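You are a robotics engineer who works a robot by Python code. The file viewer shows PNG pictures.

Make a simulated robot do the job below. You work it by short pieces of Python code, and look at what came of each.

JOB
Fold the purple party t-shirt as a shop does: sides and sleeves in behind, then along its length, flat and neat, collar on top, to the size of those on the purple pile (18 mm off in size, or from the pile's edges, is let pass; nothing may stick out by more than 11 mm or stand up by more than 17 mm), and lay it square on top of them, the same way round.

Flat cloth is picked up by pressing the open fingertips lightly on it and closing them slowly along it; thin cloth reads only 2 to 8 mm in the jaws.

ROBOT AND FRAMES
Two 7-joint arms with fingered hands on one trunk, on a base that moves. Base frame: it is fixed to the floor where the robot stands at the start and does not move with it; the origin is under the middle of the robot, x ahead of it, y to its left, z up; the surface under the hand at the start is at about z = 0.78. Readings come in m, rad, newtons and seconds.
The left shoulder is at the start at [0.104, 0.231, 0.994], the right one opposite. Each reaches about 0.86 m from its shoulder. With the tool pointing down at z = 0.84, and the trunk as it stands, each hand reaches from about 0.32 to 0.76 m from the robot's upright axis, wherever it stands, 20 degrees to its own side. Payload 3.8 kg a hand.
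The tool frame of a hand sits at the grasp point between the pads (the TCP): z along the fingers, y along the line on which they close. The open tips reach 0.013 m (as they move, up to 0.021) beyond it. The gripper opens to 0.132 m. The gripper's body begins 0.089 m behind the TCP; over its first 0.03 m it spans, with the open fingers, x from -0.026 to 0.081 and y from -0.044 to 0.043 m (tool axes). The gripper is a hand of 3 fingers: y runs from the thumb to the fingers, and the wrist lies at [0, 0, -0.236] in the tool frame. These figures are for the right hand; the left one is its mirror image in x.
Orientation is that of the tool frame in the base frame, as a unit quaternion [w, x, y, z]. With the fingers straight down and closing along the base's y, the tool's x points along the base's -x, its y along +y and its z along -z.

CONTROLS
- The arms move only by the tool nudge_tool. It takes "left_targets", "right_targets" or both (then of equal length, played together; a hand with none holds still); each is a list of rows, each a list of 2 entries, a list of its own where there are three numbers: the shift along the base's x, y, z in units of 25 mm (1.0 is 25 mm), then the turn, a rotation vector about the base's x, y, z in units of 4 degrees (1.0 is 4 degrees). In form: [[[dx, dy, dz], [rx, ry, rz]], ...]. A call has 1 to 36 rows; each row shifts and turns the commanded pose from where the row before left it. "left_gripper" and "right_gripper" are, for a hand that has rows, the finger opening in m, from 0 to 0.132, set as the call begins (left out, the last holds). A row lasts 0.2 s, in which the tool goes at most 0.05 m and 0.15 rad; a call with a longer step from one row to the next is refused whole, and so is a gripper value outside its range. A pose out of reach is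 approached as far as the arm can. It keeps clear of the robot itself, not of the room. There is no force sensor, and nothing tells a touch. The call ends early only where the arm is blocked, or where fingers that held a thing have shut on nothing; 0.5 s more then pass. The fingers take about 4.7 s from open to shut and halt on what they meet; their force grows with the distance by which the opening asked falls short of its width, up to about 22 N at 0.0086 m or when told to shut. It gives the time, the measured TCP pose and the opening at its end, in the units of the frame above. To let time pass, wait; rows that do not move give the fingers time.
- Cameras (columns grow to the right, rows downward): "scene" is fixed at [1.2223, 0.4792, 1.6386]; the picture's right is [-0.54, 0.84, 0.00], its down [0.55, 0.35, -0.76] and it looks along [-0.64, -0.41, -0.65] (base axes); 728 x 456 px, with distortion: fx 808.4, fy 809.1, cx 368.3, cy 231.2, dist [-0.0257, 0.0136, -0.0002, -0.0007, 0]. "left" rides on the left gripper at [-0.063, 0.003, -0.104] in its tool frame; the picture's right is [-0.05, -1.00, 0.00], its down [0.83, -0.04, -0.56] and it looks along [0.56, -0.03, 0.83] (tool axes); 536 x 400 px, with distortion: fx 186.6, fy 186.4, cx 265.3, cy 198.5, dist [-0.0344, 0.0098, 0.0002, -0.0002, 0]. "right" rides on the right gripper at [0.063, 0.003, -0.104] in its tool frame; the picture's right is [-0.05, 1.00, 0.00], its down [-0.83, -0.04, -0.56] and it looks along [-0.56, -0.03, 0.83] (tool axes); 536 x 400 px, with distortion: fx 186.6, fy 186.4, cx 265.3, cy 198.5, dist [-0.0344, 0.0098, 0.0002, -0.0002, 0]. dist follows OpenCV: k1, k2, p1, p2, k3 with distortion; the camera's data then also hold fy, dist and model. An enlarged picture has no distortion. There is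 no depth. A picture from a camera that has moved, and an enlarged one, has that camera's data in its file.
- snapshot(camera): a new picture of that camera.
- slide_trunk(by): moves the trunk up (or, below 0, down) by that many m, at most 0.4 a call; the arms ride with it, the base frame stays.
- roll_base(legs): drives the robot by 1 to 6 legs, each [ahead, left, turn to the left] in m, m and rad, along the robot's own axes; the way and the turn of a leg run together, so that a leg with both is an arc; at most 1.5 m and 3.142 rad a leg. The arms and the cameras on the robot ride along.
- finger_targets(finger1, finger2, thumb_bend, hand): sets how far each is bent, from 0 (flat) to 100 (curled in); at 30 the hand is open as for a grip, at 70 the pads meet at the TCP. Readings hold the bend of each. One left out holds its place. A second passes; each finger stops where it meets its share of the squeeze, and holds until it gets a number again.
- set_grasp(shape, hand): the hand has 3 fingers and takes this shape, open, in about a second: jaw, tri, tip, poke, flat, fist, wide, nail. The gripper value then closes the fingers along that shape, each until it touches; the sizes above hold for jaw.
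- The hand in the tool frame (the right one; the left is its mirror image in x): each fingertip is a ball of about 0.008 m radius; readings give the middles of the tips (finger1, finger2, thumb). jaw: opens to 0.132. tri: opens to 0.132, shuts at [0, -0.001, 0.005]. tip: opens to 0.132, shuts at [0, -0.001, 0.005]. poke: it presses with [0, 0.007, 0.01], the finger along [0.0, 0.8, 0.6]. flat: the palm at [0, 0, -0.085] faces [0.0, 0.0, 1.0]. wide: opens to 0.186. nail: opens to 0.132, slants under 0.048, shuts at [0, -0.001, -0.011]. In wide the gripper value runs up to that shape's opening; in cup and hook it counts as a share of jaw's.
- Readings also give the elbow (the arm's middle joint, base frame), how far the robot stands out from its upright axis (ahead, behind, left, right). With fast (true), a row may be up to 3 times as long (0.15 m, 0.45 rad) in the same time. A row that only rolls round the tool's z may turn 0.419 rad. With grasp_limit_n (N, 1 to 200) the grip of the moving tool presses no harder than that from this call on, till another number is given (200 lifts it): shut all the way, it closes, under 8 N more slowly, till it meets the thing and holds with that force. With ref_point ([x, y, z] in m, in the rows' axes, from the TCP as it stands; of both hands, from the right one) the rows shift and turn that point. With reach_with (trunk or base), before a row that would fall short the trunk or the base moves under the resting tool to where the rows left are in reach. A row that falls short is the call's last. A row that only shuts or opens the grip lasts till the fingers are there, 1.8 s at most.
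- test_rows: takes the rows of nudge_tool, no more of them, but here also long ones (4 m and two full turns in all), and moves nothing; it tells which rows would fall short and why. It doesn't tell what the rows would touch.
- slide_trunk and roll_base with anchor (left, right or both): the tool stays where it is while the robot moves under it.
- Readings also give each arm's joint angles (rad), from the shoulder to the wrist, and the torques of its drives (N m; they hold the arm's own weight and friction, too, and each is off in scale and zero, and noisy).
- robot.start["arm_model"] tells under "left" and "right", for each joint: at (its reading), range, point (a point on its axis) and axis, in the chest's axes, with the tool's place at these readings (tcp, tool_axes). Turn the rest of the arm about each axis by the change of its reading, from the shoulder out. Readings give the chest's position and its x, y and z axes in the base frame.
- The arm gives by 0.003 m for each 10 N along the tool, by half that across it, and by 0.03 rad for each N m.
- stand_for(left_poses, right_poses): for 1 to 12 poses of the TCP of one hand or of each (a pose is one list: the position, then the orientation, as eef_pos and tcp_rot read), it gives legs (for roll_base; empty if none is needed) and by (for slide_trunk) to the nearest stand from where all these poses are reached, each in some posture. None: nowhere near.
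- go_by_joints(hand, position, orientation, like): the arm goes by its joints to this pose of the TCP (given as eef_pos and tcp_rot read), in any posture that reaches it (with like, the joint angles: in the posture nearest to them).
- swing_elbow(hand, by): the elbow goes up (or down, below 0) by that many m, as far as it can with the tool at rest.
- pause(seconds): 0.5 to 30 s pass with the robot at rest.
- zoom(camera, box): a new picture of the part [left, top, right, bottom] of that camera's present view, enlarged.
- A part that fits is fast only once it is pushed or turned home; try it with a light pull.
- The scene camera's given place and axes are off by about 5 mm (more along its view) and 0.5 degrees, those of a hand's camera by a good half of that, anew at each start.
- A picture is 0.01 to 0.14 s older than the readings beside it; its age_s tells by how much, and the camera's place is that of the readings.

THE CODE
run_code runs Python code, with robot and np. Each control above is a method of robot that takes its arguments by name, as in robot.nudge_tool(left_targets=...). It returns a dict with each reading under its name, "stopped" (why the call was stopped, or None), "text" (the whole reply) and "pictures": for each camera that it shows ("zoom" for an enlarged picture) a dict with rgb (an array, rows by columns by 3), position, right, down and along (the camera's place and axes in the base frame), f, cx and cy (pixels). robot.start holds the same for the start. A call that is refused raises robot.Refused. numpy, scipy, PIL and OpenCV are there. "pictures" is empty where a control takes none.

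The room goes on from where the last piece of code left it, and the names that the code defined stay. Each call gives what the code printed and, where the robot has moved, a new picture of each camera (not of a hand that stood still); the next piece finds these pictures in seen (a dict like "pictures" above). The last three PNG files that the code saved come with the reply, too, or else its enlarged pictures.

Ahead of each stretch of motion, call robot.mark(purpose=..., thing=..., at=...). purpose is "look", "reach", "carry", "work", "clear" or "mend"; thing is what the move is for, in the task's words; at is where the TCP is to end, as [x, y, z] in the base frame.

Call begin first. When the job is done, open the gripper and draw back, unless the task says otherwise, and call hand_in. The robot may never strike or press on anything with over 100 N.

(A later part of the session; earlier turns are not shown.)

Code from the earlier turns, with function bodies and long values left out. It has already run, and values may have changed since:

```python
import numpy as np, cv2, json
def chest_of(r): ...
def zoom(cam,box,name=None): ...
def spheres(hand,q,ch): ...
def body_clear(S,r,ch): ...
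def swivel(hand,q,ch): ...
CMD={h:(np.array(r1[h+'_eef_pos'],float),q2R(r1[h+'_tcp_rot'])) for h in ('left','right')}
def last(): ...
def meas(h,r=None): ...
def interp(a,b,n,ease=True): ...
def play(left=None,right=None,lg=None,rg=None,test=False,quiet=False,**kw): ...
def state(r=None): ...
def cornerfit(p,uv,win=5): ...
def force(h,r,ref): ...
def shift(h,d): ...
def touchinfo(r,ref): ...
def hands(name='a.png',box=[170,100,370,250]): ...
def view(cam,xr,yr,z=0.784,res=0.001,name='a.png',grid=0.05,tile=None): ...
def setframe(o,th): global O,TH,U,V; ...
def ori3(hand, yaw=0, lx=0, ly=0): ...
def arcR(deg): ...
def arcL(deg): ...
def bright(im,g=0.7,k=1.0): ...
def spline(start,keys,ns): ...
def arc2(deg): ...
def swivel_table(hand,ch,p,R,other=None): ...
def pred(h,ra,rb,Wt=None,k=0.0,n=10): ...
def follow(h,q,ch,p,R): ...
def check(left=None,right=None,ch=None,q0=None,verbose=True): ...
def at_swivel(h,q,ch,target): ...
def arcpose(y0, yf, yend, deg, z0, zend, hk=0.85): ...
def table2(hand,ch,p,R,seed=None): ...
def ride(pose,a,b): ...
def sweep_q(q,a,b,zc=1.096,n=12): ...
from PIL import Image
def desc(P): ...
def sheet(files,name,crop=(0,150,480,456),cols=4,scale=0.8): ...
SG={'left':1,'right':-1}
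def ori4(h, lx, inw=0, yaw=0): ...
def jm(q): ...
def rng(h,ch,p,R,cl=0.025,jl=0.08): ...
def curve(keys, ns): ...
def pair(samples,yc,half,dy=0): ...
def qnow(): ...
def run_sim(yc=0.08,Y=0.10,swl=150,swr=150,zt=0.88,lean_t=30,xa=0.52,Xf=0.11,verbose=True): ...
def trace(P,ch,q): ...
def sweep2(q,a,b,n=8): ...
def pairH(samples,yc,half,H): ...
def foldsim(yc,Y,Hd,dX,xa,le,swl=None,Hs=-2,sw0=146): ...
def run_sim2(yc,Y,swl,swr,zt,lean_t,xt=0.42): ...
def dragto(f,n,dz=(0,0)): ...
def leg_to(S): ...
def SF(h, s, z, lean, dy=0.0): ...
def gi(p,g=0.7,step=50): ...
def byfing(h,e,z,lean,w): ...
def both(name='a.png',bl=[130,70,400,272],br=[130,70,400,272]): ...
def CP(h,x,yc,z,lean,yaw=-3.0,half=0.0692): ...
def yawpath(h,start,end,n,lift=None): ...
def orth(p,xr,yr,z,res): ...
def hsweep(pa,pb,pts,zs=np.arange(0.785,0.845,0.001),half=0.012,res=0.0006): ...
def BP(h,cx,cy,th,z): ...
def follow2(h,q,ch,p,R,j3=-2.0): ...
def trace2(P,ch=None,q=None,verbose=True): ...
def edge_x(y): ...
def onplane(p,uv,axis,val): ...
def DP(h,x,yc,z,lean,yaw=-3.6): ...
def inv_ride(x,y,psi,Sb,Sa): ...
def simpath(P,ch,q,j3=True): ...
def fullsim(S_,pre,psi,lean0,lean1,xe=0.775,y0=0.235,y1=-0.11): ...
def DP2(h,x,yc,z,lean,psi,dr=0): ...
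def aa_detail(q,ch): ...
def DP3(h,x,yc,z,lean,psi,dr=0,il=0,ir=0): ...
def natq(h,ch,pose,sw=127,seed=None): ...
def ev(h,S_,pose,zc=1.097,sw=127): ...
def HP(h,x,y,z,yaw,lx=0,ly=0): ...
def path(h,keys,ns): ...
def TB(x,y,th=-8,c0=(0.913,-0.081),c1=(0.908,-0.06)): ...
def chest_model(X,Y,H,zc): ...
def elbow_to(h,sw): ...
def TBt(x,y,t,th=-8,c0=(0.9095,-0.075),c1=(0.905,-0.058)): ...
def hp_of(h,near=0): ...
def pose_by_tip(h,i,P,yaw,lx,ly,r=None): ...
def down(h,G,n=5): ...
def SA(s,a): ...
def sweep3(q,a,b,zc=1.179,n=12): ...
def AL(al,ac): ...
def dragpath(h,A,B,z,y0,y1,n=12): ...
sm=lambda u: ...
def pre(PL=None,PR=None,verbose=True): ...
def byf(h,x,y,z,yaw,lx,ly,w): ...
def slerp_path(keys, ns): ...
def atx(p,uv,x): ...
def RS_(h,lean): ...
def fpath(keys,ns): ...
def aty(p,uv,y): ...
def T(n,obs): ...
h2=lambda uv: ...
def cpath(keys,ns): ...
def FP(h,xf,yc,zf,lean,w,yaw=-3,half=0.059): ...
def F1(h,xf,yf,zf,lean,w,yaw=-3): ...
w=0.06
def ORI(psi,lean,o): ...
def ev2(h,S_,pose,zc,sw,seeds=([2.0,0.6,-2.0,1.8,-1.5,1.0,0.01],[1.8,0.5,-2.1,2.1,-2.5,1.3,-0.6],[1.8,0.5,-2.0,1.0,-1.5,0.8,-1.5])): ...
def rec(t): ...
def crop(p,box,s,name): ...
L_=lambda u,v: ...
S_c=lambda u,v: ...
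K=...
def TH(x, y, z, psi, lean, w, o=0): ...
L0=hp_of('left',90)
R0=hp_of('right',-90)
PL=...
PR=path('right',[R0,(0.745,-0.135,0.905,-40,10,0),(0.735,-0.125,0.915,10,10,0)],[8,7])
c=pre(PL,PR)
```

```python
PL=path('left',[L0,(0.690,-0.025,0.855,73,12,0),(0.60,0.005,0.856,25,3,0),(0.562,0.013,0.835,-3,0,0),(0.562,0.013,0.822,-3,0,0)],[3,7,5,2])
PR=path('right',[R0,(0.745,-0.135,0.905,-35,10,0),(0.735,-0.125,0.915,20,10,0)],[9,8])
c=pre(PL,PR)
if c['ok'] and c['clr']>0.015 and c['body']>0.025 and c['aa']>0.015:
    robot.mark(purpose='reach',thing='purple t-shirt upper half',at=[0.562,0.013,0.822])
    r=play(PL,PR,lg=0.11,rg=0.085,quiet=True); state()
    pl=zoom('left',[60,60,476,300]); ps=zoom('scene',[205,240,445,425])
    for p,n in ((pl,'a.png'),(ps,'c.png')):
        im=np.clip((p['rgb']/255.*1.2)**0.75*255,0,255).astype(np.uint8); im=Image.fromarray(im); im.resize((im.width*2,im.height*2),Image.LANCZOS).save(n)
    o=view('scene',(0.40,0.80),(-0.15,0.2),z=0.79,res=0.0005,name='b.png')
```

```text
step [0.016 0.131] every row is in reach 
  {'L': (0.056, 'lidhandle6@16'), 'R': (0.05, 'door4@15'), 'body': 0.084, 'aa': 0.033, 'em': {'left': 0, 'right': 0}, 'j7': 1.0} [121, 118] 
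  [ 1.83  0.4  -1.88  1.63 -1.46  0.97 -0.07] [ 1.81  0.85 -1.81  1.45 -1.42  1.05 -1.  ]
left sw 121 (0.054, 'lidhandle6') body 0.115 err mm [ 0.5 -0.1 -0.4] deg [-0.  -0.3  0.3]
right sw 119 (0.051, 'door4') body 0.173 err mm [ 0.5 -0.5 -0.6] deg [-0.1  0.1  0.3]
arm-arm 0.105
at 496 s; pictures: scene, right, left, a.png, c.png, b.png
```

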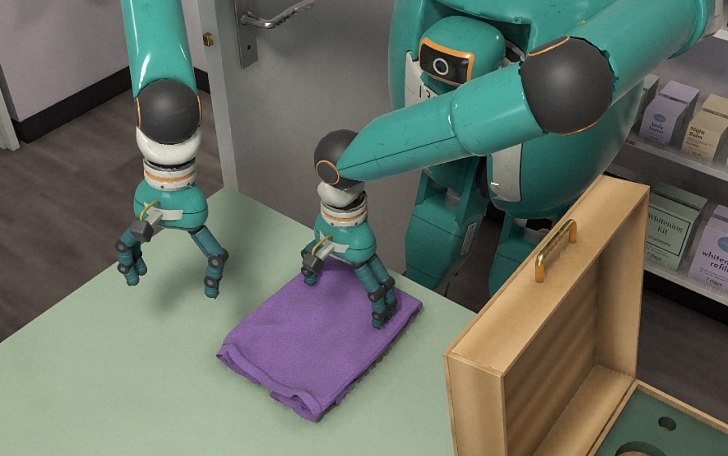

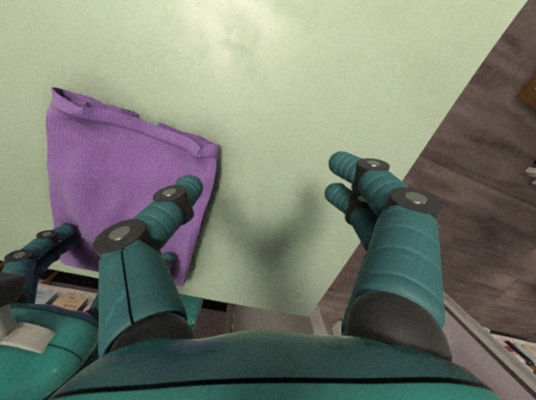

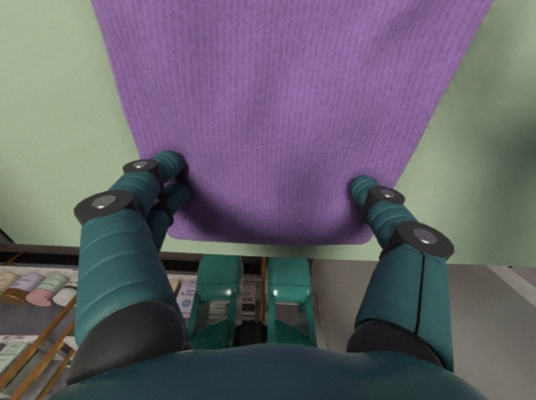

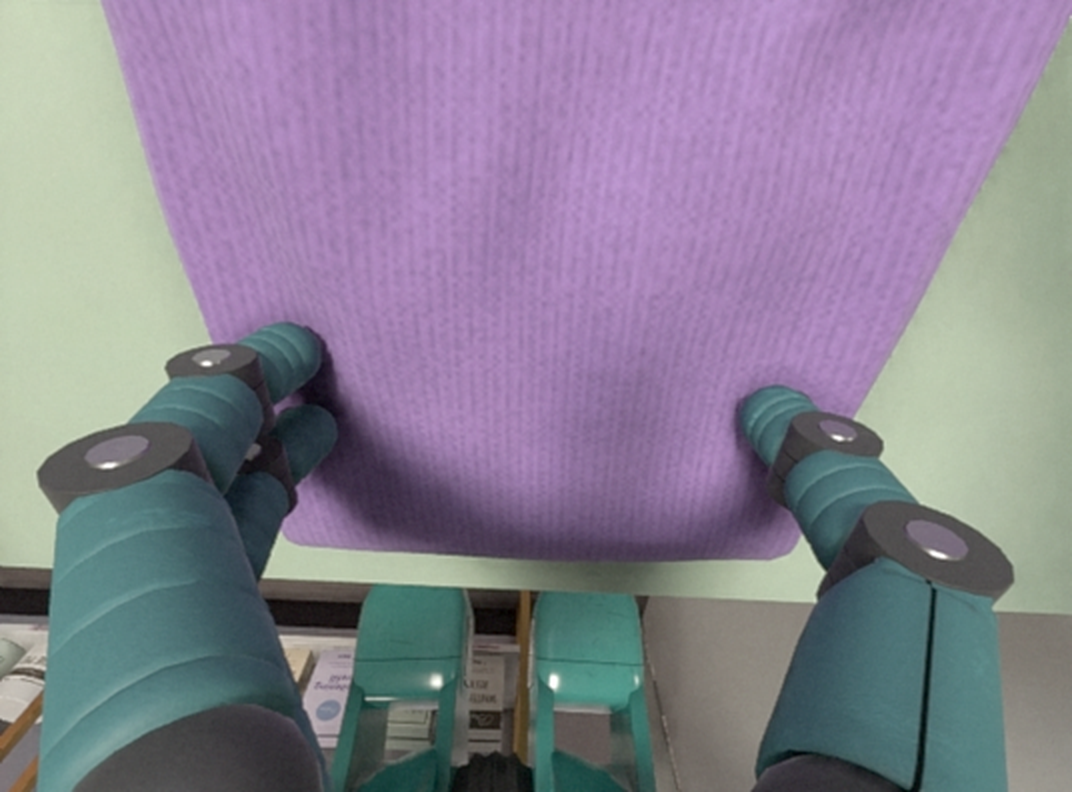

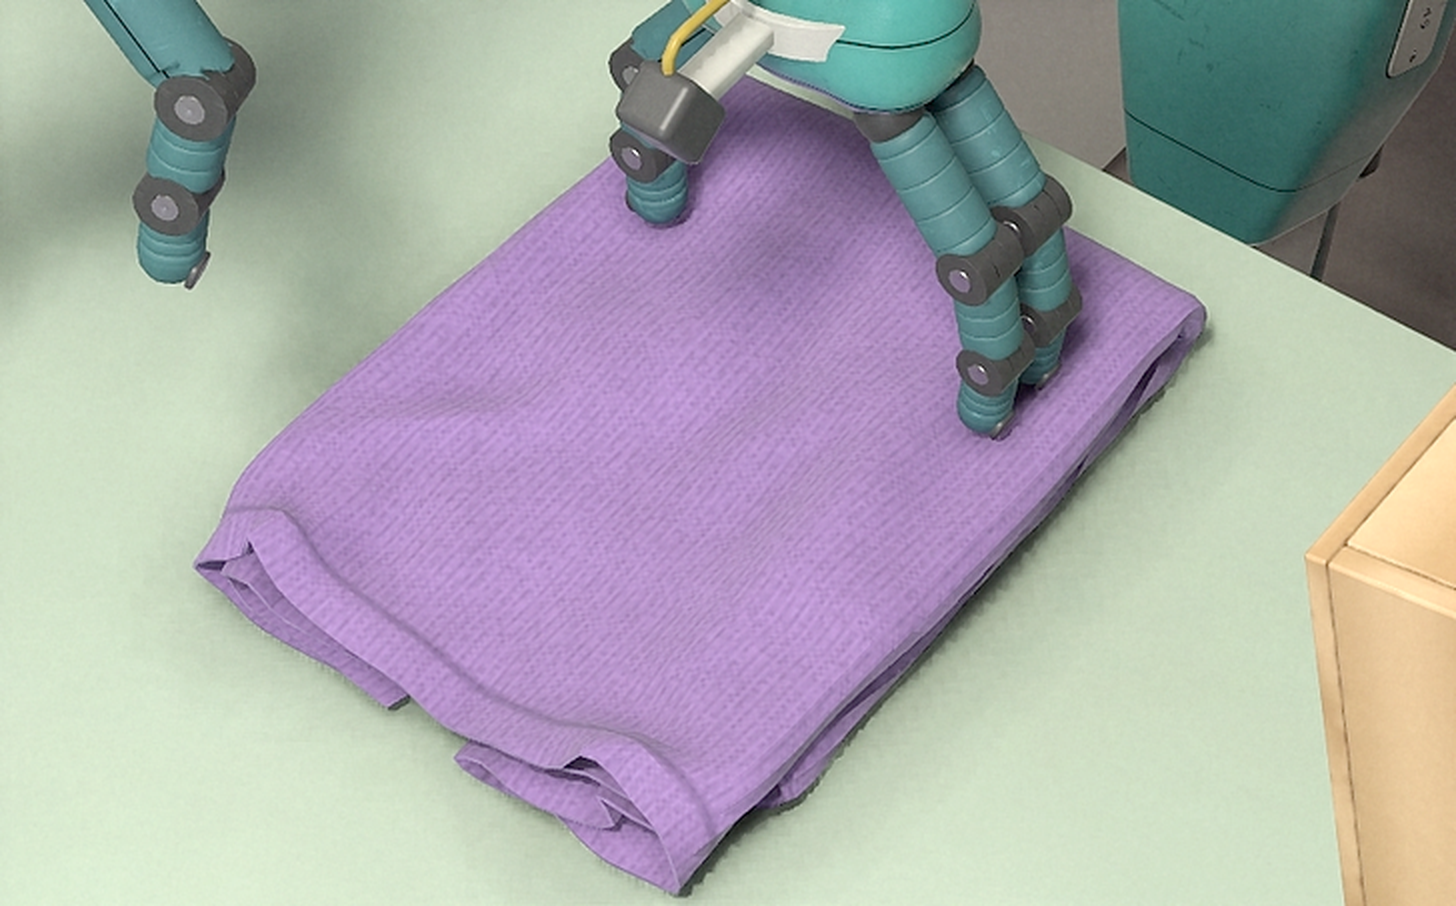

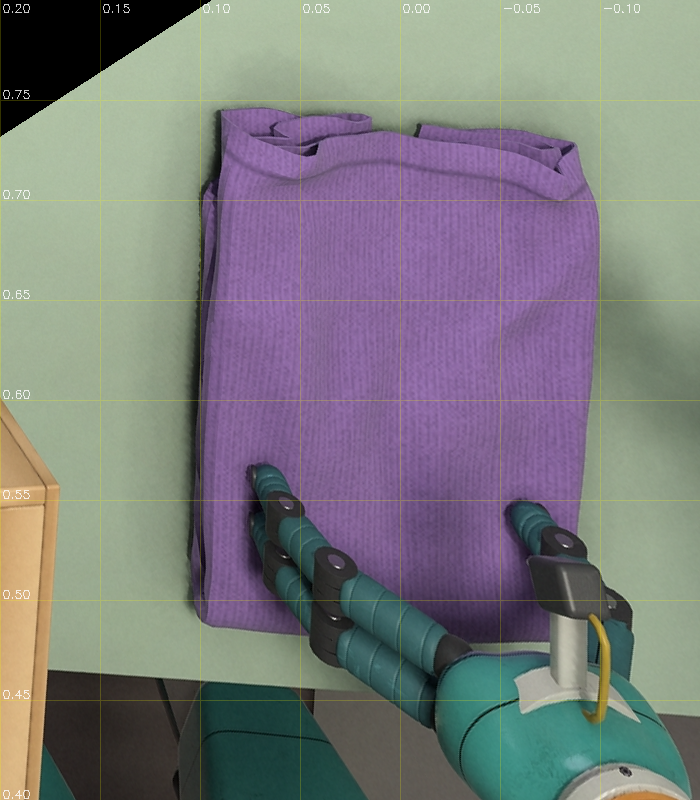

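```python
L0=hp_of('left',0); R0=hp_of('right',0); ref=last()
PL=path('left',[L0,(0.562,0.013,0.816,-3,0,0),(0.542,0.014,0.816,-3,0,0)],[2,6])
PR=path('right',[R0,(0.735,-0.122,0.917,40,10,0)],[8])
c=pre(PL,None)
if c['ok'] and c['clr']>0.015 and c['body']>0.025 and c['aa']>0.015:
    robot.mark(purpose='work',thing='purple t-shirt upper half (level the hem with the collar)',at=[0.542,0.014,0.816])
    r=play(PL,None,quiet=True); touchinfo(r,ref)
    pr=zoom('right',[30,70,250,230]); ps=zoom('scene',[205,240,445,425])
    for p,n in ((pr,'a.png'),(ps,'c.png')):
        im=np.clip((p['rgb']/255.*1.2)**0.75*255,0,255).astype(np.uint8); im=Image.fromarray(im); im.resize((im.width*2,im.height*2),Image.LANCZOS).save(n)
    o=view('scene',(0.40,0.80),(-0.15,0.2),z=0.79,res=0.0005,name='b.png')
```

```text
step [0.006 0.   ] every row is in reach 
  {'L': (0.051, 'lidhandle6@1'), 'R': (0.051, 'door4@0'), 'body': 0.114, 'aa': 0.106, 'em': {'left': 0, 'right': 0}, 'j7': 1.01} [121, 119] 
  [ 1.84  0.4  -1.89  1.7  -1.5   0.95  0.01] [ 1.82  0.85 -1.82  1.45 -1.42  1.05 -1.01]
   left z 0.8152 err [ 0.6 -0.4 -0.8] F [ 0.3 -0.4 -0.4] tips z [5.8 5.7 3.7] open 0.11
   right z 0.9142 err [ 0.4 -0.7 -0.8] F [-0.1 -0.3 -0.7] tips z [5.6 6.7 4.1] open 0.0842
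at 499 s; pictures: scene, left, a.png, c.png, b.png
```

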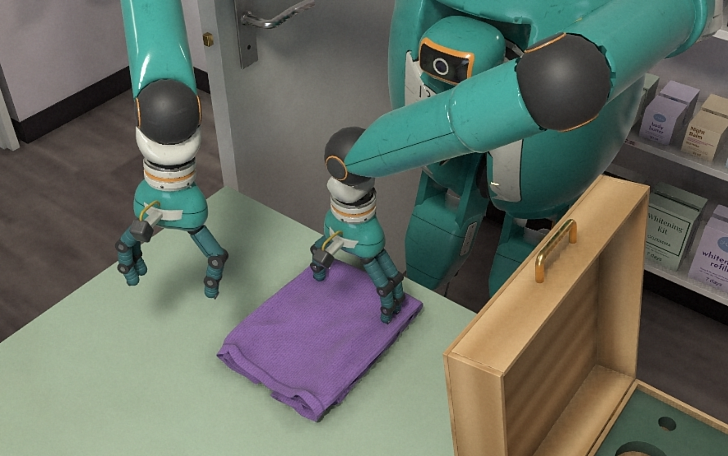

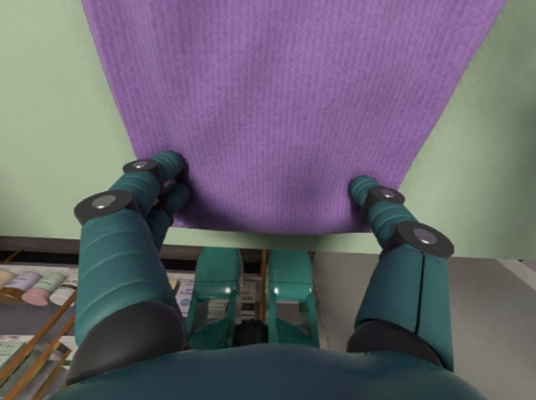

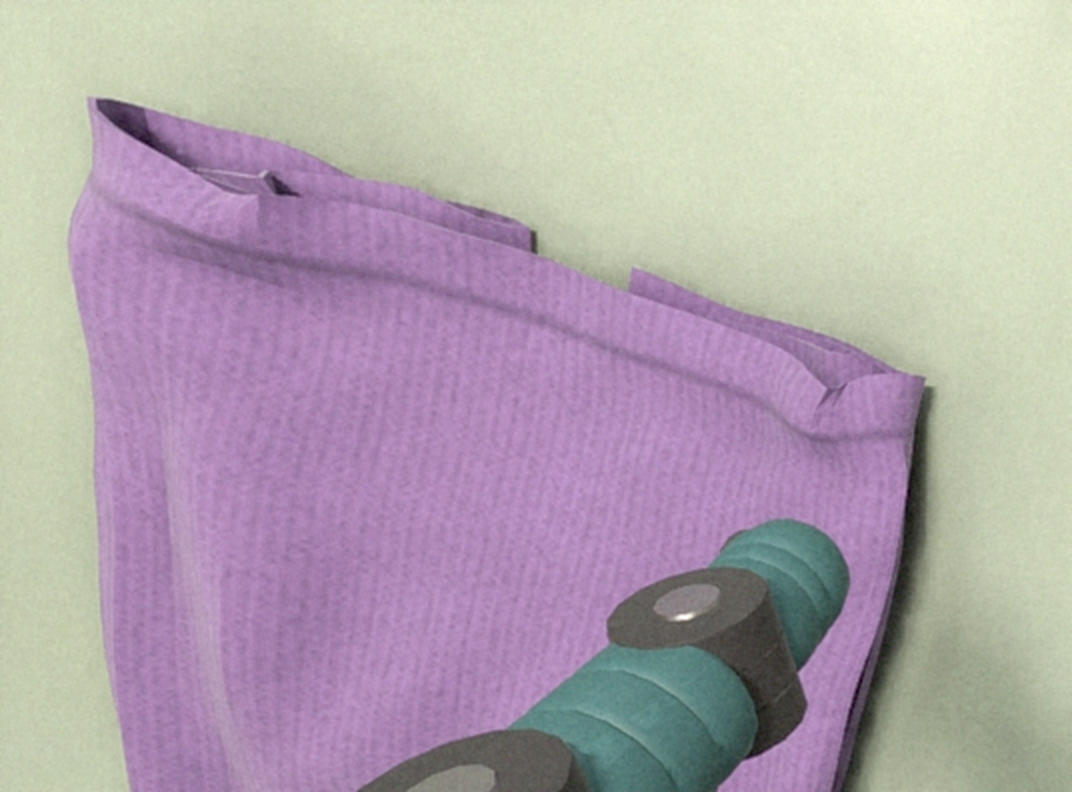

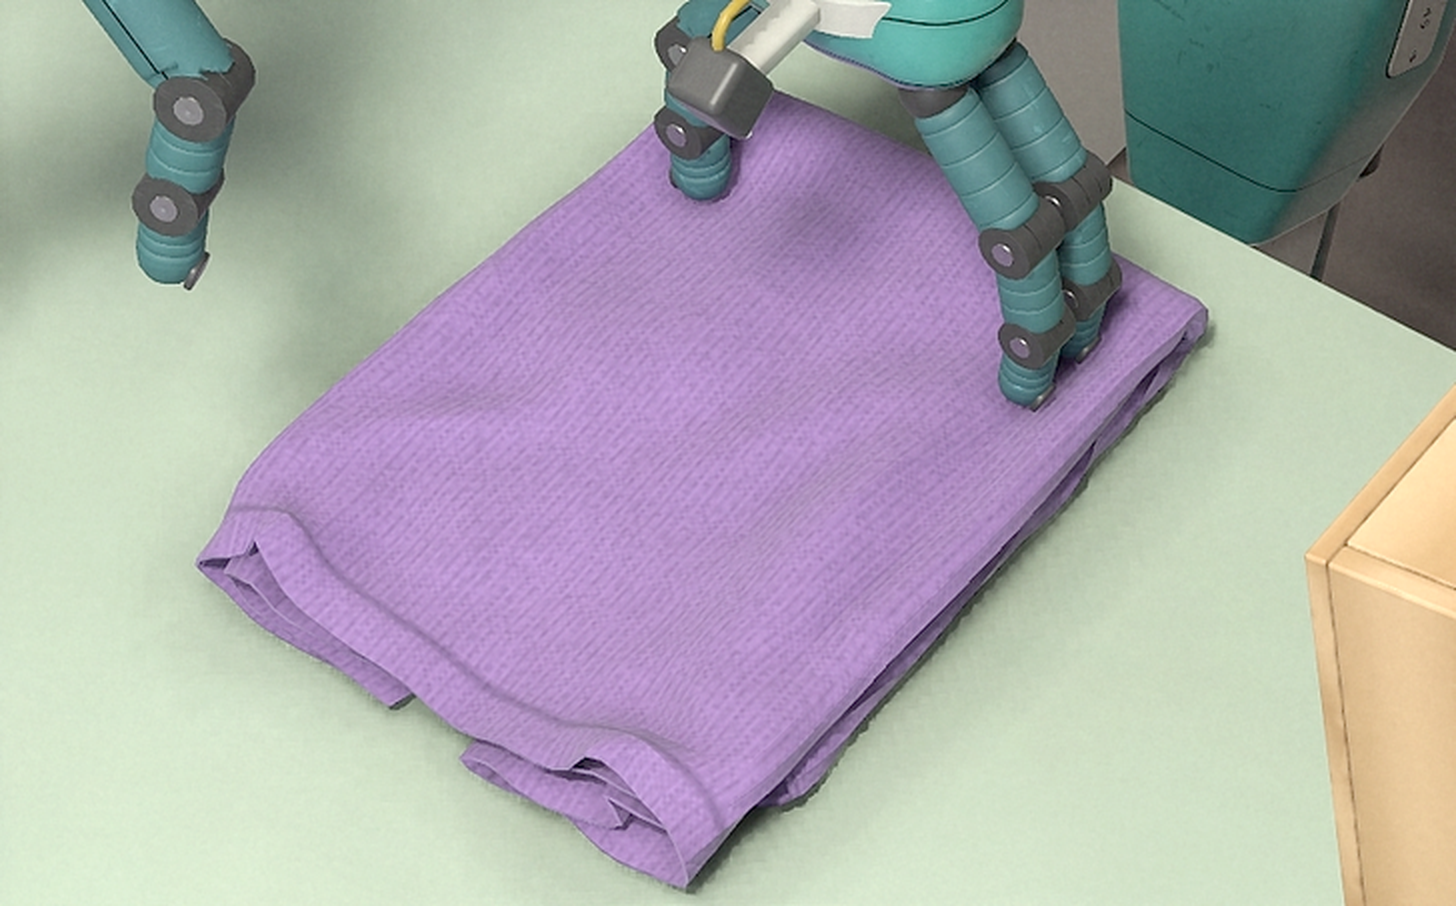

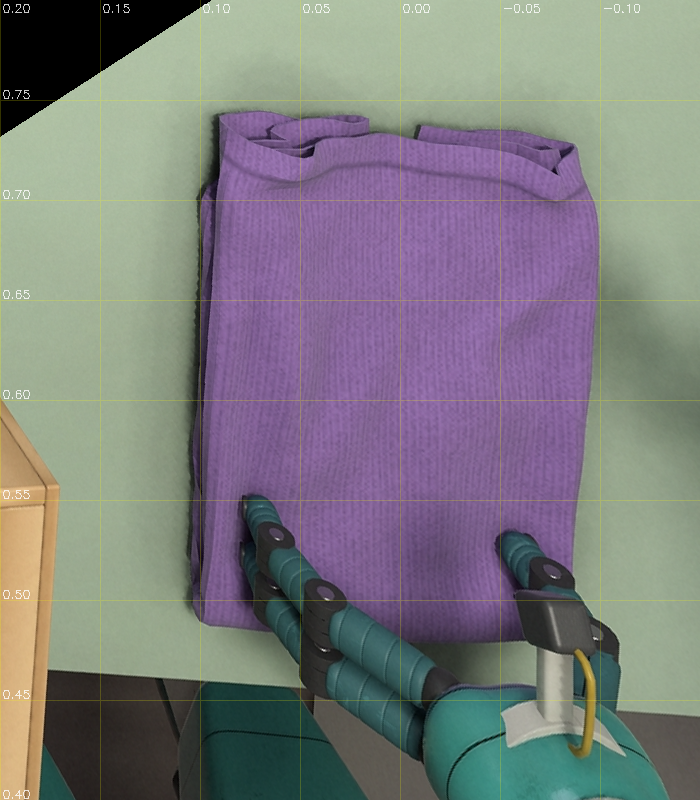

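```python
L0=hp_of('left',0); ref=last()
PL=path('left',[L0,(0.542,0.014,0.8105,-3,0,0),(0.527,0.015,0.8105,-3,0,0)],[2,5])
c=pre(PL,None)
if c['ok'] and c['clr']>0.015 and c['body']>0.025 and c['aa']>0.015:
    r=play(PL,None,quiet=True); touchinfo(r,ref)
    ps=zoom('scene',[205,240,445,425])
    for p,n in ((ps,'c.png'),):
        im=np.clip((p['rgb']/255.*1.2)**0.75*255,0,255).astype(np.uint8); im=Image.fromarray(im); im.resize((im.width*2,im.height*2),Image.LANCZOS).save(n)
    o=view('scene',(0.40,0.80),(-0.15,0.2),z=0.79,res=0.0005,name='b.png')
```

```text
step [0.005 0.   ] every row is in reach 
  {'L': (0.056, 'lidhandle6@1'), 'R': (0.051, 'door4@0'), 'body': 0.113, 'aa': 0.121, 'em': {'left': 0, 'right': 0}, 'j7': 1.01} [122, 119] 
  [ 1.85  0.39 -1.92  1.75 -1.53  0.92  0.07] [ 1.82  0.85 -1.82  1.45 -1.41  1.05 -1.01]
   left z 0.8105 err [ 0.7 -0.4  0. ] F [ 0.7  0.1 -0. ] tips z [5.8 5.7 3.7] open 0.11
   right z 0.9142 err [ 0.4 -0.6 -0.8] F [-0.3  0.2 -0.2] tips z [5.6 6.7 4.1] open 0.0842
at 502 s; pictures: scene, left, c.png, b.png
```

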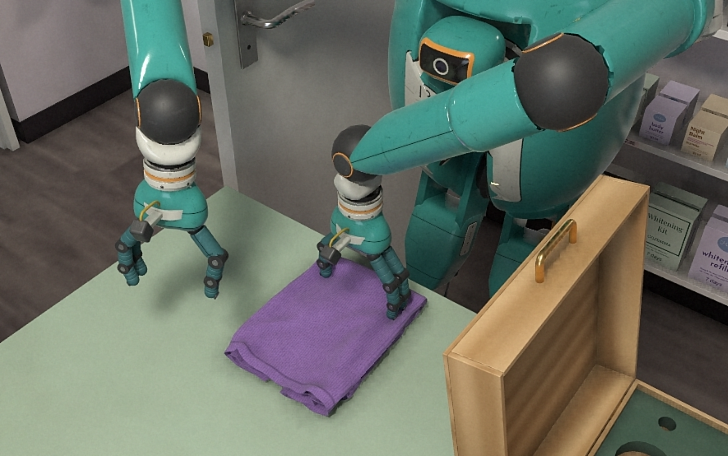

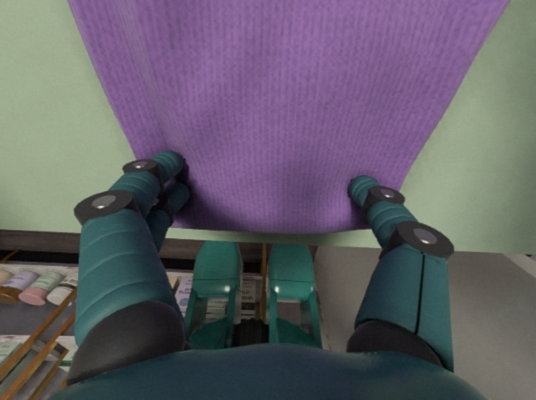

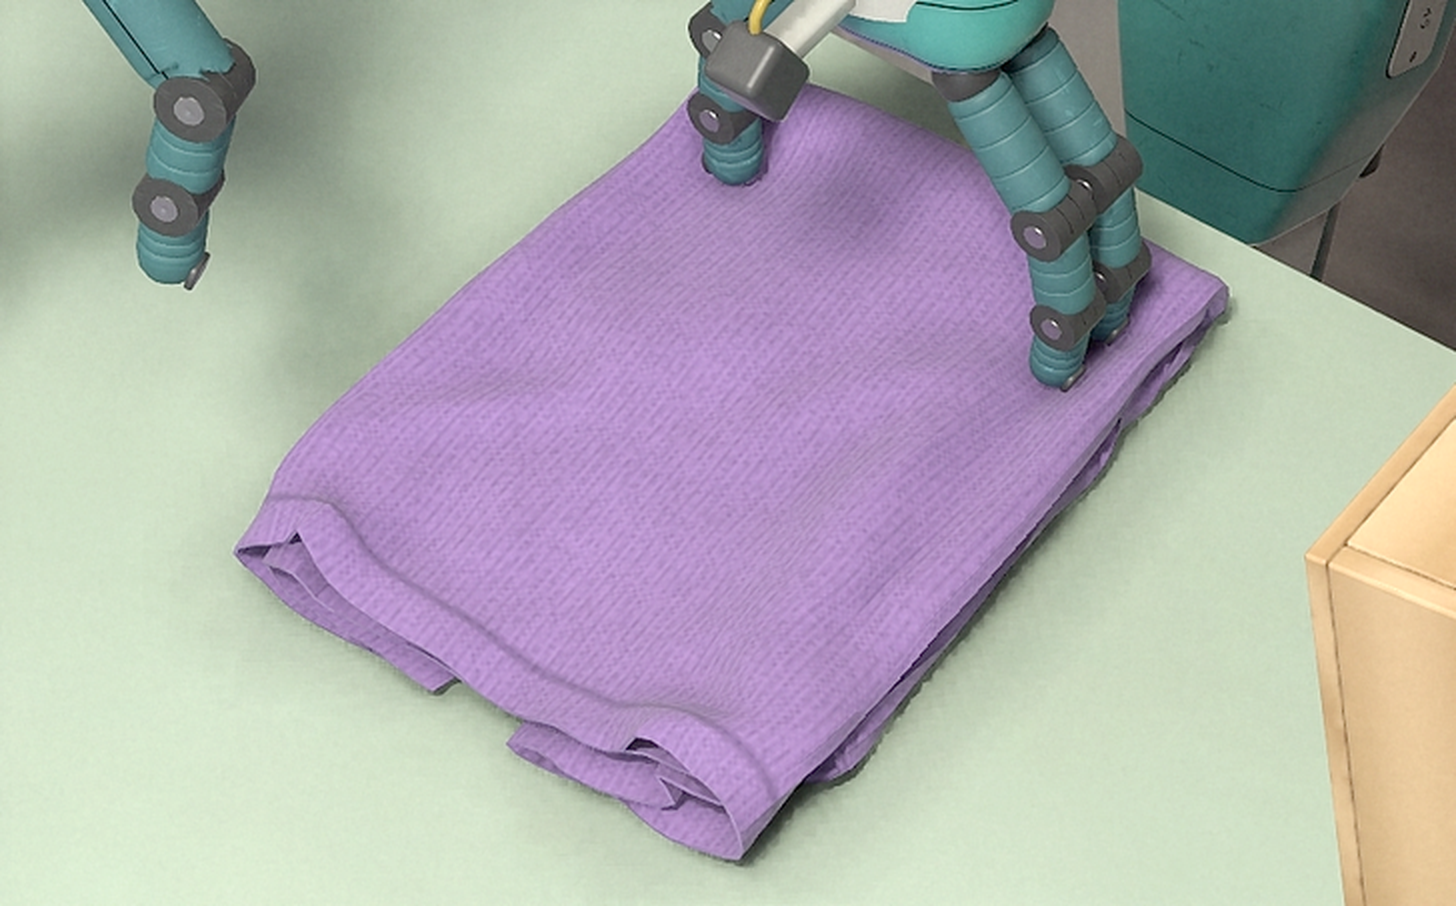

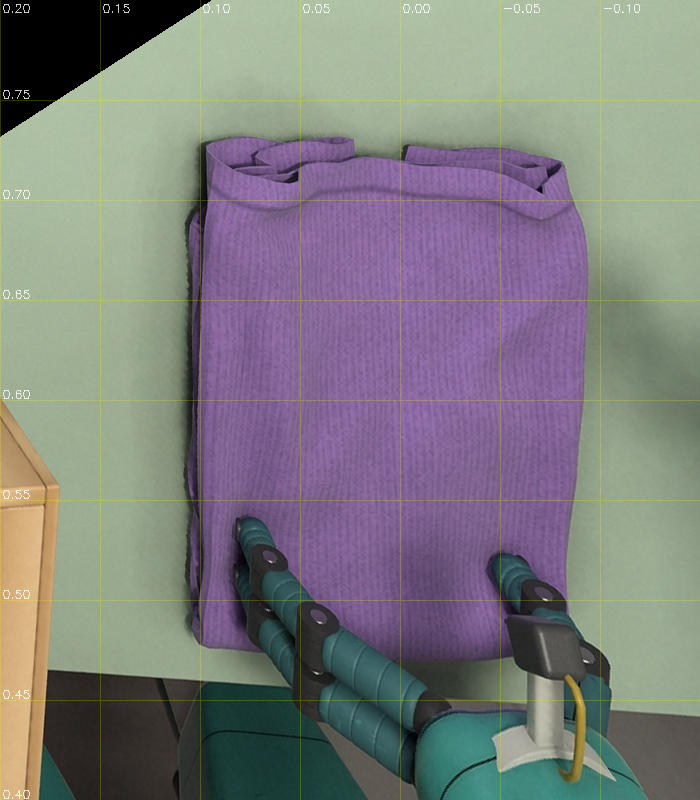

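```python
L0=hp_of('left',0); R0=hp_of('right',0); ref=last()
PL=path('left',[L0,(0.525,0.016,0.805,-3,0,0),(0.463,0.056,0.805,-10,0,0),(0.463,0.056,0.805,-10,0,0),(0.464,0.057,0.832,-10,0,0),(0.475,0.085,0.885,-6,0,0)],[2,12,1,3,4])
PR=path('right',[R0,(0.725,-0.115,0.917,62,10,0),(0.70,-0.10,0.917,100,12,0)],[11,11])
c=pre(PL,PR)
if c['ok'] and c['clr']>0.015 and c['body']>0.025 and c['aa']>0.015:
    robot.mark(purpose='work',thing='folded purple t-shirt (draw the fold over the table edge)',at=[0.463,0.056,0.805])
    r=play(PL,PR,quiet=True); state()
    ps=zoom('scene',[240,240,480,425])
    for p,n in ((ps,'c.png'),):
        im=np.clip((p['rgb']/255.*1.2)**0.75*255,0,255).astype(np.uint8); im=Image.fromarray(im); im.resize((im.width*2,im.height*2),Image.LANCZOS).save(n)
    o=view('scene',(0.36,0.76),(-0.12,0.23),z=0.795,res=0.0005,name='b.png')
    o=view('left',(0.36,0.62),(-0.08,0.2),z=0.795,res=0.0005,name='a.png')
```

```text
step [0.019 0.07 ] every row is in reach 
  {'L': (0.056, 'lidhandle6@1'), 'R': (0.045, 'door4@20'), 'body': 0.084, 'aa': 0.129, 'em': {'left': 0, 'right': 0}, 'j7': 2.19} [125, 117] 
  [ 2.01  0.66 -1.92  2.17 -1.55  0.93  0.17] [ 1.83  0.88 -1.79  1.65 -1.54  1.05 -2.19]
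left sw 125 (0.096, 'lidhandle8') body 0.097 err mm [ 1.1  0.1 -0.1] deg [-0.1  0.   0. ]
right sw 117 (0.045, 'door4') body 0.176 err mm [ 1.1 -0.4 -0.2] deg [-0.1  0.1 -0.2]
arm-arm 0.13
at 510 s; pictures: scene, right, left, c.png, b.png, a.png
```

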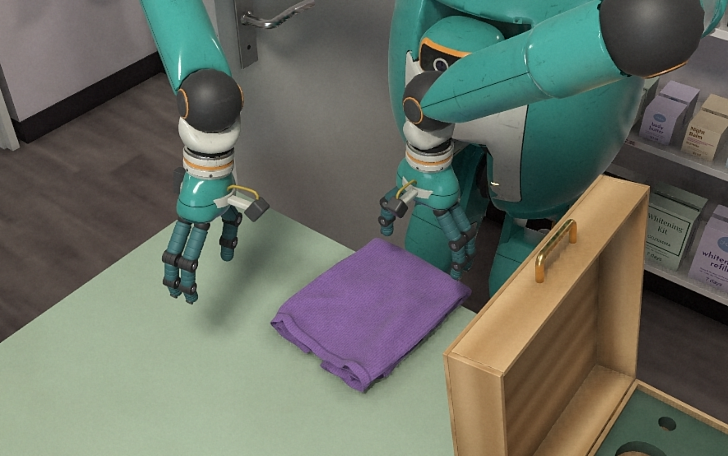

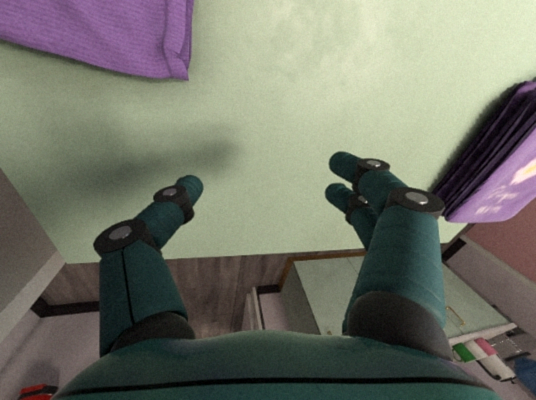

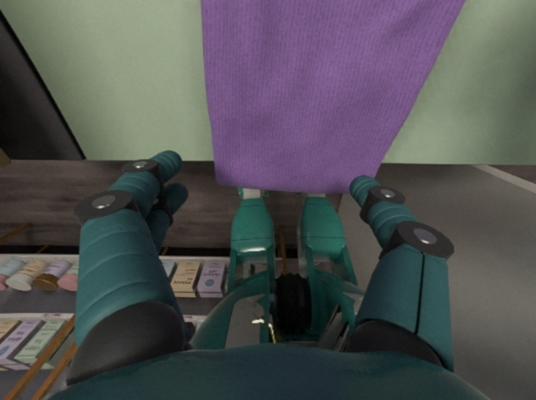

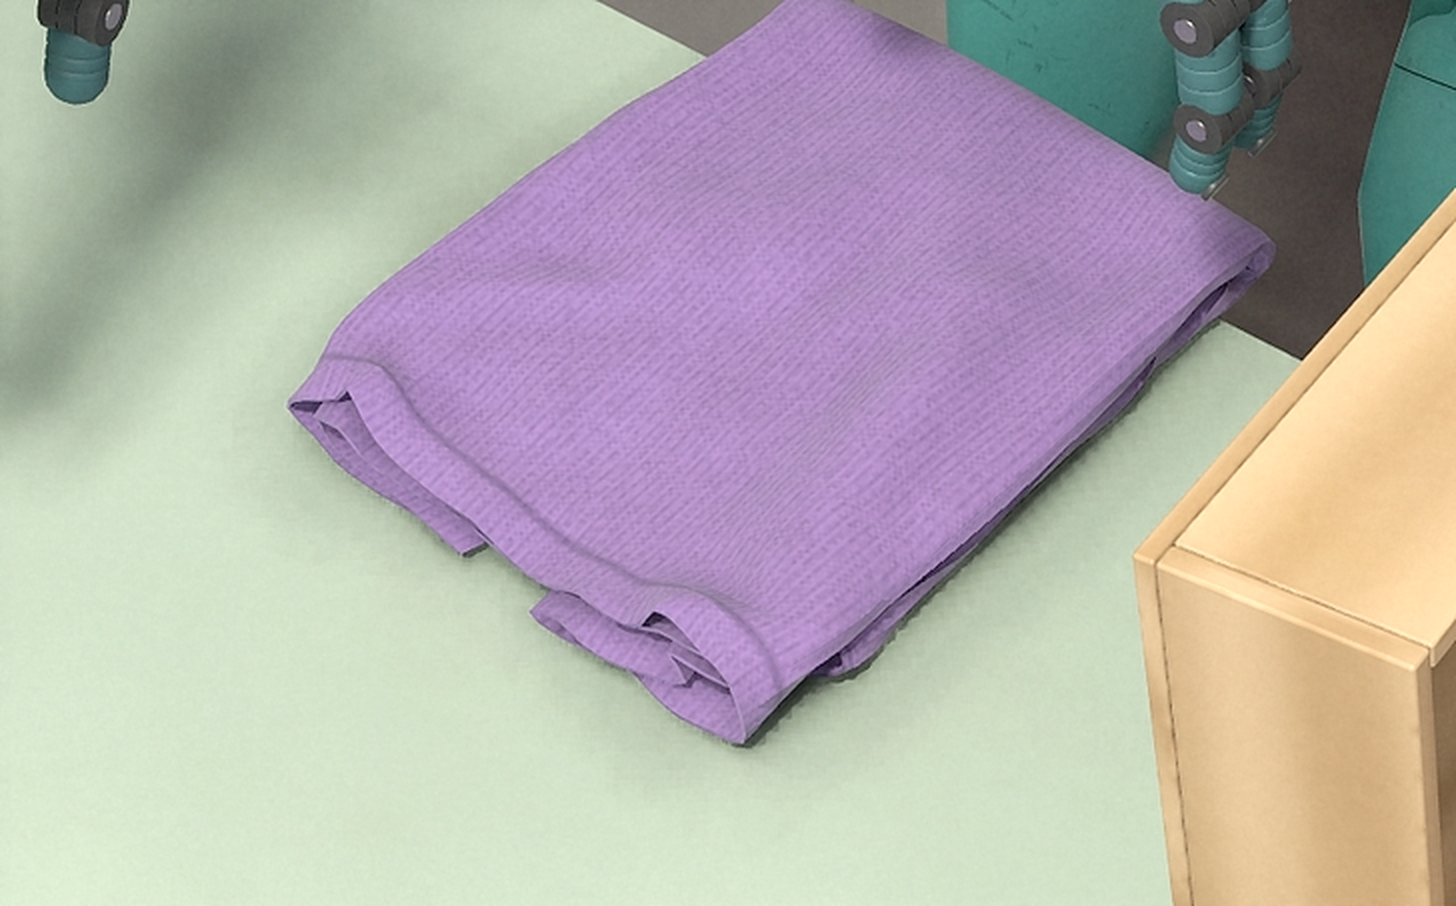

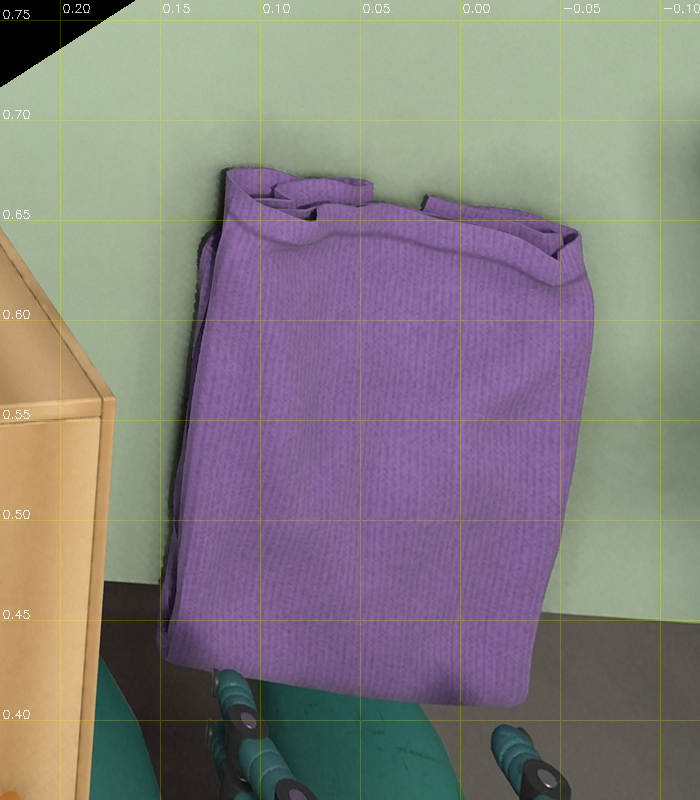

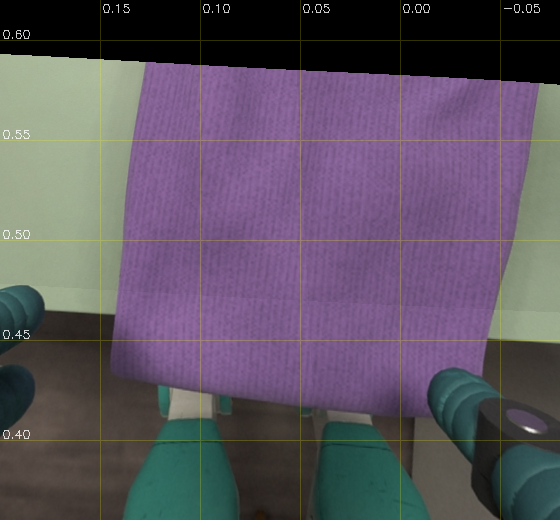

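```python
a=last()['robot x, y, heading']; b=(0.0,0.05,np.radians(-1)); ch0=chest_of(last())
q0={'left':qnow()['left'],'right':natq('right',ch0,meas('right'),140,seed=qnow()['right']+1e-9)}
print(q0['right'].round(2),sweep3(q0,a,b))
st={h:ride(CMD[h],a,b) for h in SG}
# trunk down 0.082: tools go straight down
q=dict(q0)
for zc in np.linspace(1.179,1.097,8):
    ch=chest_model(*b,zc); q,i=simpath({h:[(st[h][0]+[0,0,zc-1.179],st[h][1])] for h in SG},ch,q,False)
print('after trunk',i,[round(swivel(h,q[h],ch)) for h in SG],q['left'].round(2),q['right'].round(2))
st={h:(st[h][0]+[0,0,-0.082],st[h][1]) for h in SG}; print({h:st[h][0].round(3) for h in SG})
PSI=18; W=0.085; YB=0.066
def THe(e,z,psi,lean,w):
    # thumb tip on the line through the grip point, along the hand's heading
    x0=edge_x(YB-0.011)-0.011; d=(e+0.011)
    return TH(x0+d,YB+d*np.tan(np.radians(psi))*0.6,z,psi,lean,w)
g=THe(-0.075,0.772,PSI,42,W)
mid=(np.array([0.46,-0.02,0.865]),interp(st['right'],g,2,False)[0][1])
PR=slerp_path([st['right'],mid,g],[6,7])
gl=HP('left',0.245,0.35,0.77,0,5,0)
PL=slerp_path([st['left'],HP('left',0.29,0.24,0.80,-3,3,0),gl],[6,7])
q,i=simpath({'left':PL,'right':PR},ch,q,False); print('behind',i,[round(swivel(h,q[h],ch)) for h in SG],q['left'].round(2),q['right'].round(2))
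PR2=[THe(*k) for k in curve([(-0.075,0.772,PSI,42,W),(-0.05,0.752,PSI,45,W),(-0.012,0.755,PSI,45,W),(-0.011,0.772,PSI,45,W),(-0.011,0.776,PSI,45,0.0)],[3,3,2,10])]
q,i=simpath({'right':PR2},ch,q,False); print('grip',i,[round(swivel(h,q[h],ch)) for h in SG],q['right'].round(2),PR2[-1][0])
QG=dict(q)
```

```text
[ 2.11  0.76 -2.23  1.64 -1.24  0.74 -2.26] {'left': (0.101, 'lidhandle8'), 'right': (0.044, 'door6')}
after trunk {'L': (0.068, 'lid7@0'), 'R': (0.028, 'door6@0'), 'body': 0.067, 'aa': 0.129, 'em': {'left': 0, 'right': 0}, 'j7': 2.06} [119, 138] [ 2.23  0.74 -1.87  2.32 -1.65  1.02  0.36] [ 2.45  0.89 -2.28  1.85 -1.4   0.75 -2.06]
{'left': array([0.305, 0.089, 0.803]), 'right': array([ 0.531, -0.096,  0.835])}
behind {'L': (0.072, 'lid6@0'), 'R': (0.032, 'door6@0'), 'body': 0.026, 'aa': 0.132, 'em': {'left': 0.0603, 'right': 0}, 'j7': 1.94} [131, 133] [ 2.22  1.7  -2.57  2.51 -2.23  0.83 -0.17] [ 2.35  0.43 -2.12  2.33 -2.54  1.24 -0.69]
grip {'L': (0.101, 'case17@0'), 'R': (0.053, 'table16@5'), 'body': 0.031, 'aa': 0.203, 'em': {'left': 0, 'right': 0}, 'j7': 0.77} [131, 135] [ 2.28  0.42 -2.18  2.22 -2.66  1.22 -0.69] [0.44082749 0.06709254 0.78519239]
at 510 s; pictures: none, as the robot has not moved
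```

```python
ch=chest_model(*b,1.097)
for pose in [(0.27,0.36,0.70,0,5,0),(0.25,0.40,0.70,0,0,0),(0.22,0.42,0.70,10,-10,0),(0.26,0.42,0.76,10,-5,0),(0.2,0.42,0.68,10,-15,0)]:
    ps_=HP('left',*pose); qq=natq('left',ch,ps_,120,seed=np.array([2.2,1.0,-2.0,2.3,-1.7,1.0,0.3]))
    if qq is None: print(pose,'X'); continue
    fin=(0.31,0.02,np.radians(35)); print(pose,qq.round(2),round(swivel('left',qq,ch)),body_clear(*spheres('left',qq,ch),ch),sweep3({'left':qq,'right':QG['right']},b,fin,1.097)['left'],ride(ps_,b,fin)[0].round(3))
O=26.5
g0=PR2[-1]
K=[g0,(np.array([0.455,0.064,0.85]),ORI(10,33,10)),(np.array([0.50,0.056,0.95]),ORI(-2,15,21)),(np.array([0.56,0.045,1.045]),ORI(-8.5,0,O))]
PR3=slerp_path(K,[5,6,6])
q,i=simpath({'right':PR3},ch,QG,False); print('lift',i,round(swivel('right',q['right'],ch)),q['right'].round(2))
qq=dict(QG)
for k in PR3: 
    qq,i=simpath({'right':[k]},ch,qq,False); print(qq['right'].round(2),i['R'],i['em']['right'])
```

```text
(0.27, 0.36, 0.7, 0, 5, 0) [ 1.94  1.56 -2.46  2.51 -2.53  0.82  0.13] 139 0.173 (0.061, 'case17') [0.346 0.429 0.7  ]
(0.25, 0.4, 0.7, 0, 0, 0) [ 0.35  1.74 -0.69  2.46 -2.14  1.   -0.44] 120 0.205 (0.095, 'case17') [0.307 0.45  0.7  ]
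(0.22, 0.42, 0.7, 10, -10, 0) [ 0.23  1.75 -0.56  2.39 -1.9   1.05 -0.45] 121 0.223 (0.125, 'case17') [0.271 0.449 0.7  ]
(0.26, 0.42, 0.76, 10, -5, 0) [ 2.32  1.98 -2.56  2.44 -1.86  1.03 -0.5 ] 121 0.222 (0.102, 'case17') [0.303 0.472 0.76 ]
(0.2, 0.42, 0.68, 10, -15, 0) [ 0.3   1.67 -0.67  2.34 -1.89  1.11 -0.49] 120 0.222 (0.134, 'case17') [0.254 0.437 0.68 ]
lift {'L': (0.101, 'case17@0'), 'R': (0.029, 'door6@14'), 'body': 0.063, 'aa': 0.209, 'em': {'left': 0, 'right': 0}, 'j7': 2.2} 121 [ 2.5   0.9  -1.86  1.43 -0.71  1.05 -2.2 ]
[ 2.32  0.47 -2.16  2.23 -2.61  1.15 -0.72] (0.069, 'lever0@0') 0
[ 2.35  0.52 -2.15  2.24 -2.56  1.07 -0.75] (0.07, 'lever0@0') 0
[ 2.39  0.57 -2.13  2.24 -2.49  0.98 -0.79] (0.071, 'lever0@0') 0
[ 2.44  0.61 -2.13  2.23 -2.42  0.89 -0.84] (0.071, 'lever0@0') 0
[ 2.48  0.65 -2.13  2.22 -2.33  0.8  -0.9 ] (0.072, 'lever0@0') 0
[ 2.53  0.69 -2.14  2.19 -2.21  0.71 -0.97] (0.073, 'lever0@0') 0
[ 2.59  0.72 -2.17  2.16 -2.06  0.61 -1.06] (0.074, 'lever0@0') 0
[ 2.65  0.74 -2.21  2.11 -1.85  0.51 -1.21] (0.075, 'lever0@0') 0
[ 2.7   0.76 -2.23  2.05 -1.59  0.45 -1.44] (0.076, 'lever0@0') 0
[ 2.69  0.81 -2.2   1.99 -1.33  0.48 -1.67] (0.068, 'door6@0') 0
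[ 2.65  0.86 -2.13  1.93 -1.18  0.57 -1.83] (0.051, 'door6@0') 0
[ 2.61  0.89 -2.06  1.86 -1.07  0.65 -1.92] (0.04, 'door6@0') 0
[ 2.59  0.91 -2.01  1.79 -0.98  0.73 -2.  ] (0.033, 'door6@0') 0
[ 2.56  0.92 -1.96  1.71 -0.9   0.81 -2.06] (0.03, 'door6@0') 0
[ 2.54  0.92 -1.92  1.63 -0.83  0.89 -2.12] (0.029, 'door6@0') 0
[ 2.52  0.92 -1.89  1.53 -0.77  0.97 -2.16] (0.031, 'door6@0') 0
[ 2.5   0.9  -1.86  1.43 -0.71  1.05 -2.2 ] (0.036, 'door6@0') 0
at 510 s; pictures: none, as the robot has not moved
```

```python
q=dict(q0)
for zc in np.linspace(1.179,1.097,8):
    q,i=simpath({h:[(ride(CMD[h],a,b)[0]+[0,0,zc-1.179],st[h][1])] for h in SG},chest_model(*b,zc),q,False)
gl=HP('left',0.28,0.41,0.90,10,0,0)
PL=slerp_path([st['left'],HP('left',0.31,0.24,0.85,0,0,0),gl],[6,7])
q,i=simpath({'left':PL,'right':PR},ch,q,False); print('behind',i,[round(swivel(h,q[h],ch)) for h in SG],q['left'].round(2),q['right'].round(2))
q,i=simpath({'right':PR2+PR3},ch,q,False); print('lift',i)
PR4=slerp_path([PR3[-1],(np.array([0.60,-0.01,1.075]),ORI(-52,0,O)),(np.array([0.64,-0.06,1.085]),ORI(-100,0,O))],[9,9])
q,i=simpath({'right':PR4},ch,q,False); print('turn',i,round(swivel('right',q['right'],ch)),q['right'].round(2))
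b1=(0.16,0.045,np.radians(14)); b2=(0.31,0.02,np.radians(35))
print('ride',sweep3(q,b,b1,1.097)); p1=ride(PR4[-1],b,b1); print(p1[0].round(3))
worst=[]
for t in np.linspace(0,1,12):
    bb=np.array(b1)+(np.array(b2)-b1)*t; c2=chest_model(*bb,1.097); q,i=simpath({'right':[p1]},c2,q,False); worst.append((i['L'],i['R'],i['body'],i['em']['right']))
print('anchored',min(w[0] for w in worst),min(w[1] for w in worst),min(w[2] for w in worst),max(w[3] for w in worst),round(swivel('right',q['right'],c2)),q['right'].round(2))
PR5=slerp_path([p1,(np.array([1.0,0.03,1.09]),ORI(-90,-5,O)),(np.array([1.18,0.01,1.085]),ORI(-91.5,-12,O))],[8,8])
q,i=simpath({'right':PR5},c2,q,False); print('extend',i,round(swivel('right',q['right'],c2)),q['right'].round(2))
PR6=slerp_path([PR5[-1],(np.array([1.18,-0.06,1.045]),ORI(-91.5,-15,O)),(np.array([1.18,-0.16,0.95]),ORI(-91.5,-20,O)),(np.array([1.18,-0.222,0.865]),ORI(-91.5,-25,O)),(np.array([1.18,-0.26,0.88]),ORI(-91.5,-25,O))],[5,8,6,3])
q,i=simpath({'right':PR6},c2,q,False); print('lay',i,round(swivel('right',q['right'],c2)),q['right'].round(2))
```

```text
behind {'L': (0.063, 'lid17@8'), 'R': (0.032, 'door6@0'), 'body': 0.026, 'aa': 0.126, 'em': {'left': 0.0196, 'right': 0}, 'j7': 1.94} [80, 133] [ 2.97  2.37 -2.42  2.51 -1.55  1.76 -0.6 ] [ 2.35  0.43 -2.12  2.33 -2.54  1.24 -0.69]
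lift {'L': (0.113, 'lid17@0'), 'R': (0.029, 'door6@32'), 'body': 0.031, 'aa': 0.241, 'em': {'left': 0, 'right': 0}, 'j7': 2.2}
turn {'L': (0.113, 'lid17@0'), 'R': (0.027, 'door6@3'), 'body': 0.125, 'aa': 0.312, 'em': {'left': 0, 'right': 0}, 'j7': 2.11} 155 [ 2.88  0.66 -2.46  1.36 -0.81  0.95 -0.64]
ride {'left': (0.107, 'lid17'), 'right': (0.06, 'lever0')}
[0.807 0.104 1.085]
anchored (0.113, 'lid18@0') (0.075, 'lever0@0') 0.125 0 121 [ 2.97  1.31 -2.08  2.15 -1.32  1.43  0.17]
extend {'L': (0.131, 'lid18@0'), 'R': (0.154, 'lid18@0'), 'body': 0.201, 'aa': 0.312, 'em': {'left': 0, 'right': 0}, 'j7': 0.99} 117 [ 2.39  1.23 -2.06  0.72 -1.09  1.19 -0.99]
lay {'L': (0.131, 'lid18@0'), 'R': (0.074, 'pile16@18'), 'body': 0.205, 'aa': 0.314, 'em': {'left': 0, 'right': 0}, 'j7': 1.81} 134 [ 1.64  1.64 -1.9   0.69 -0.3   0.89 -1.81]
at 510 s; pictures: none, as the robot has not moved
```

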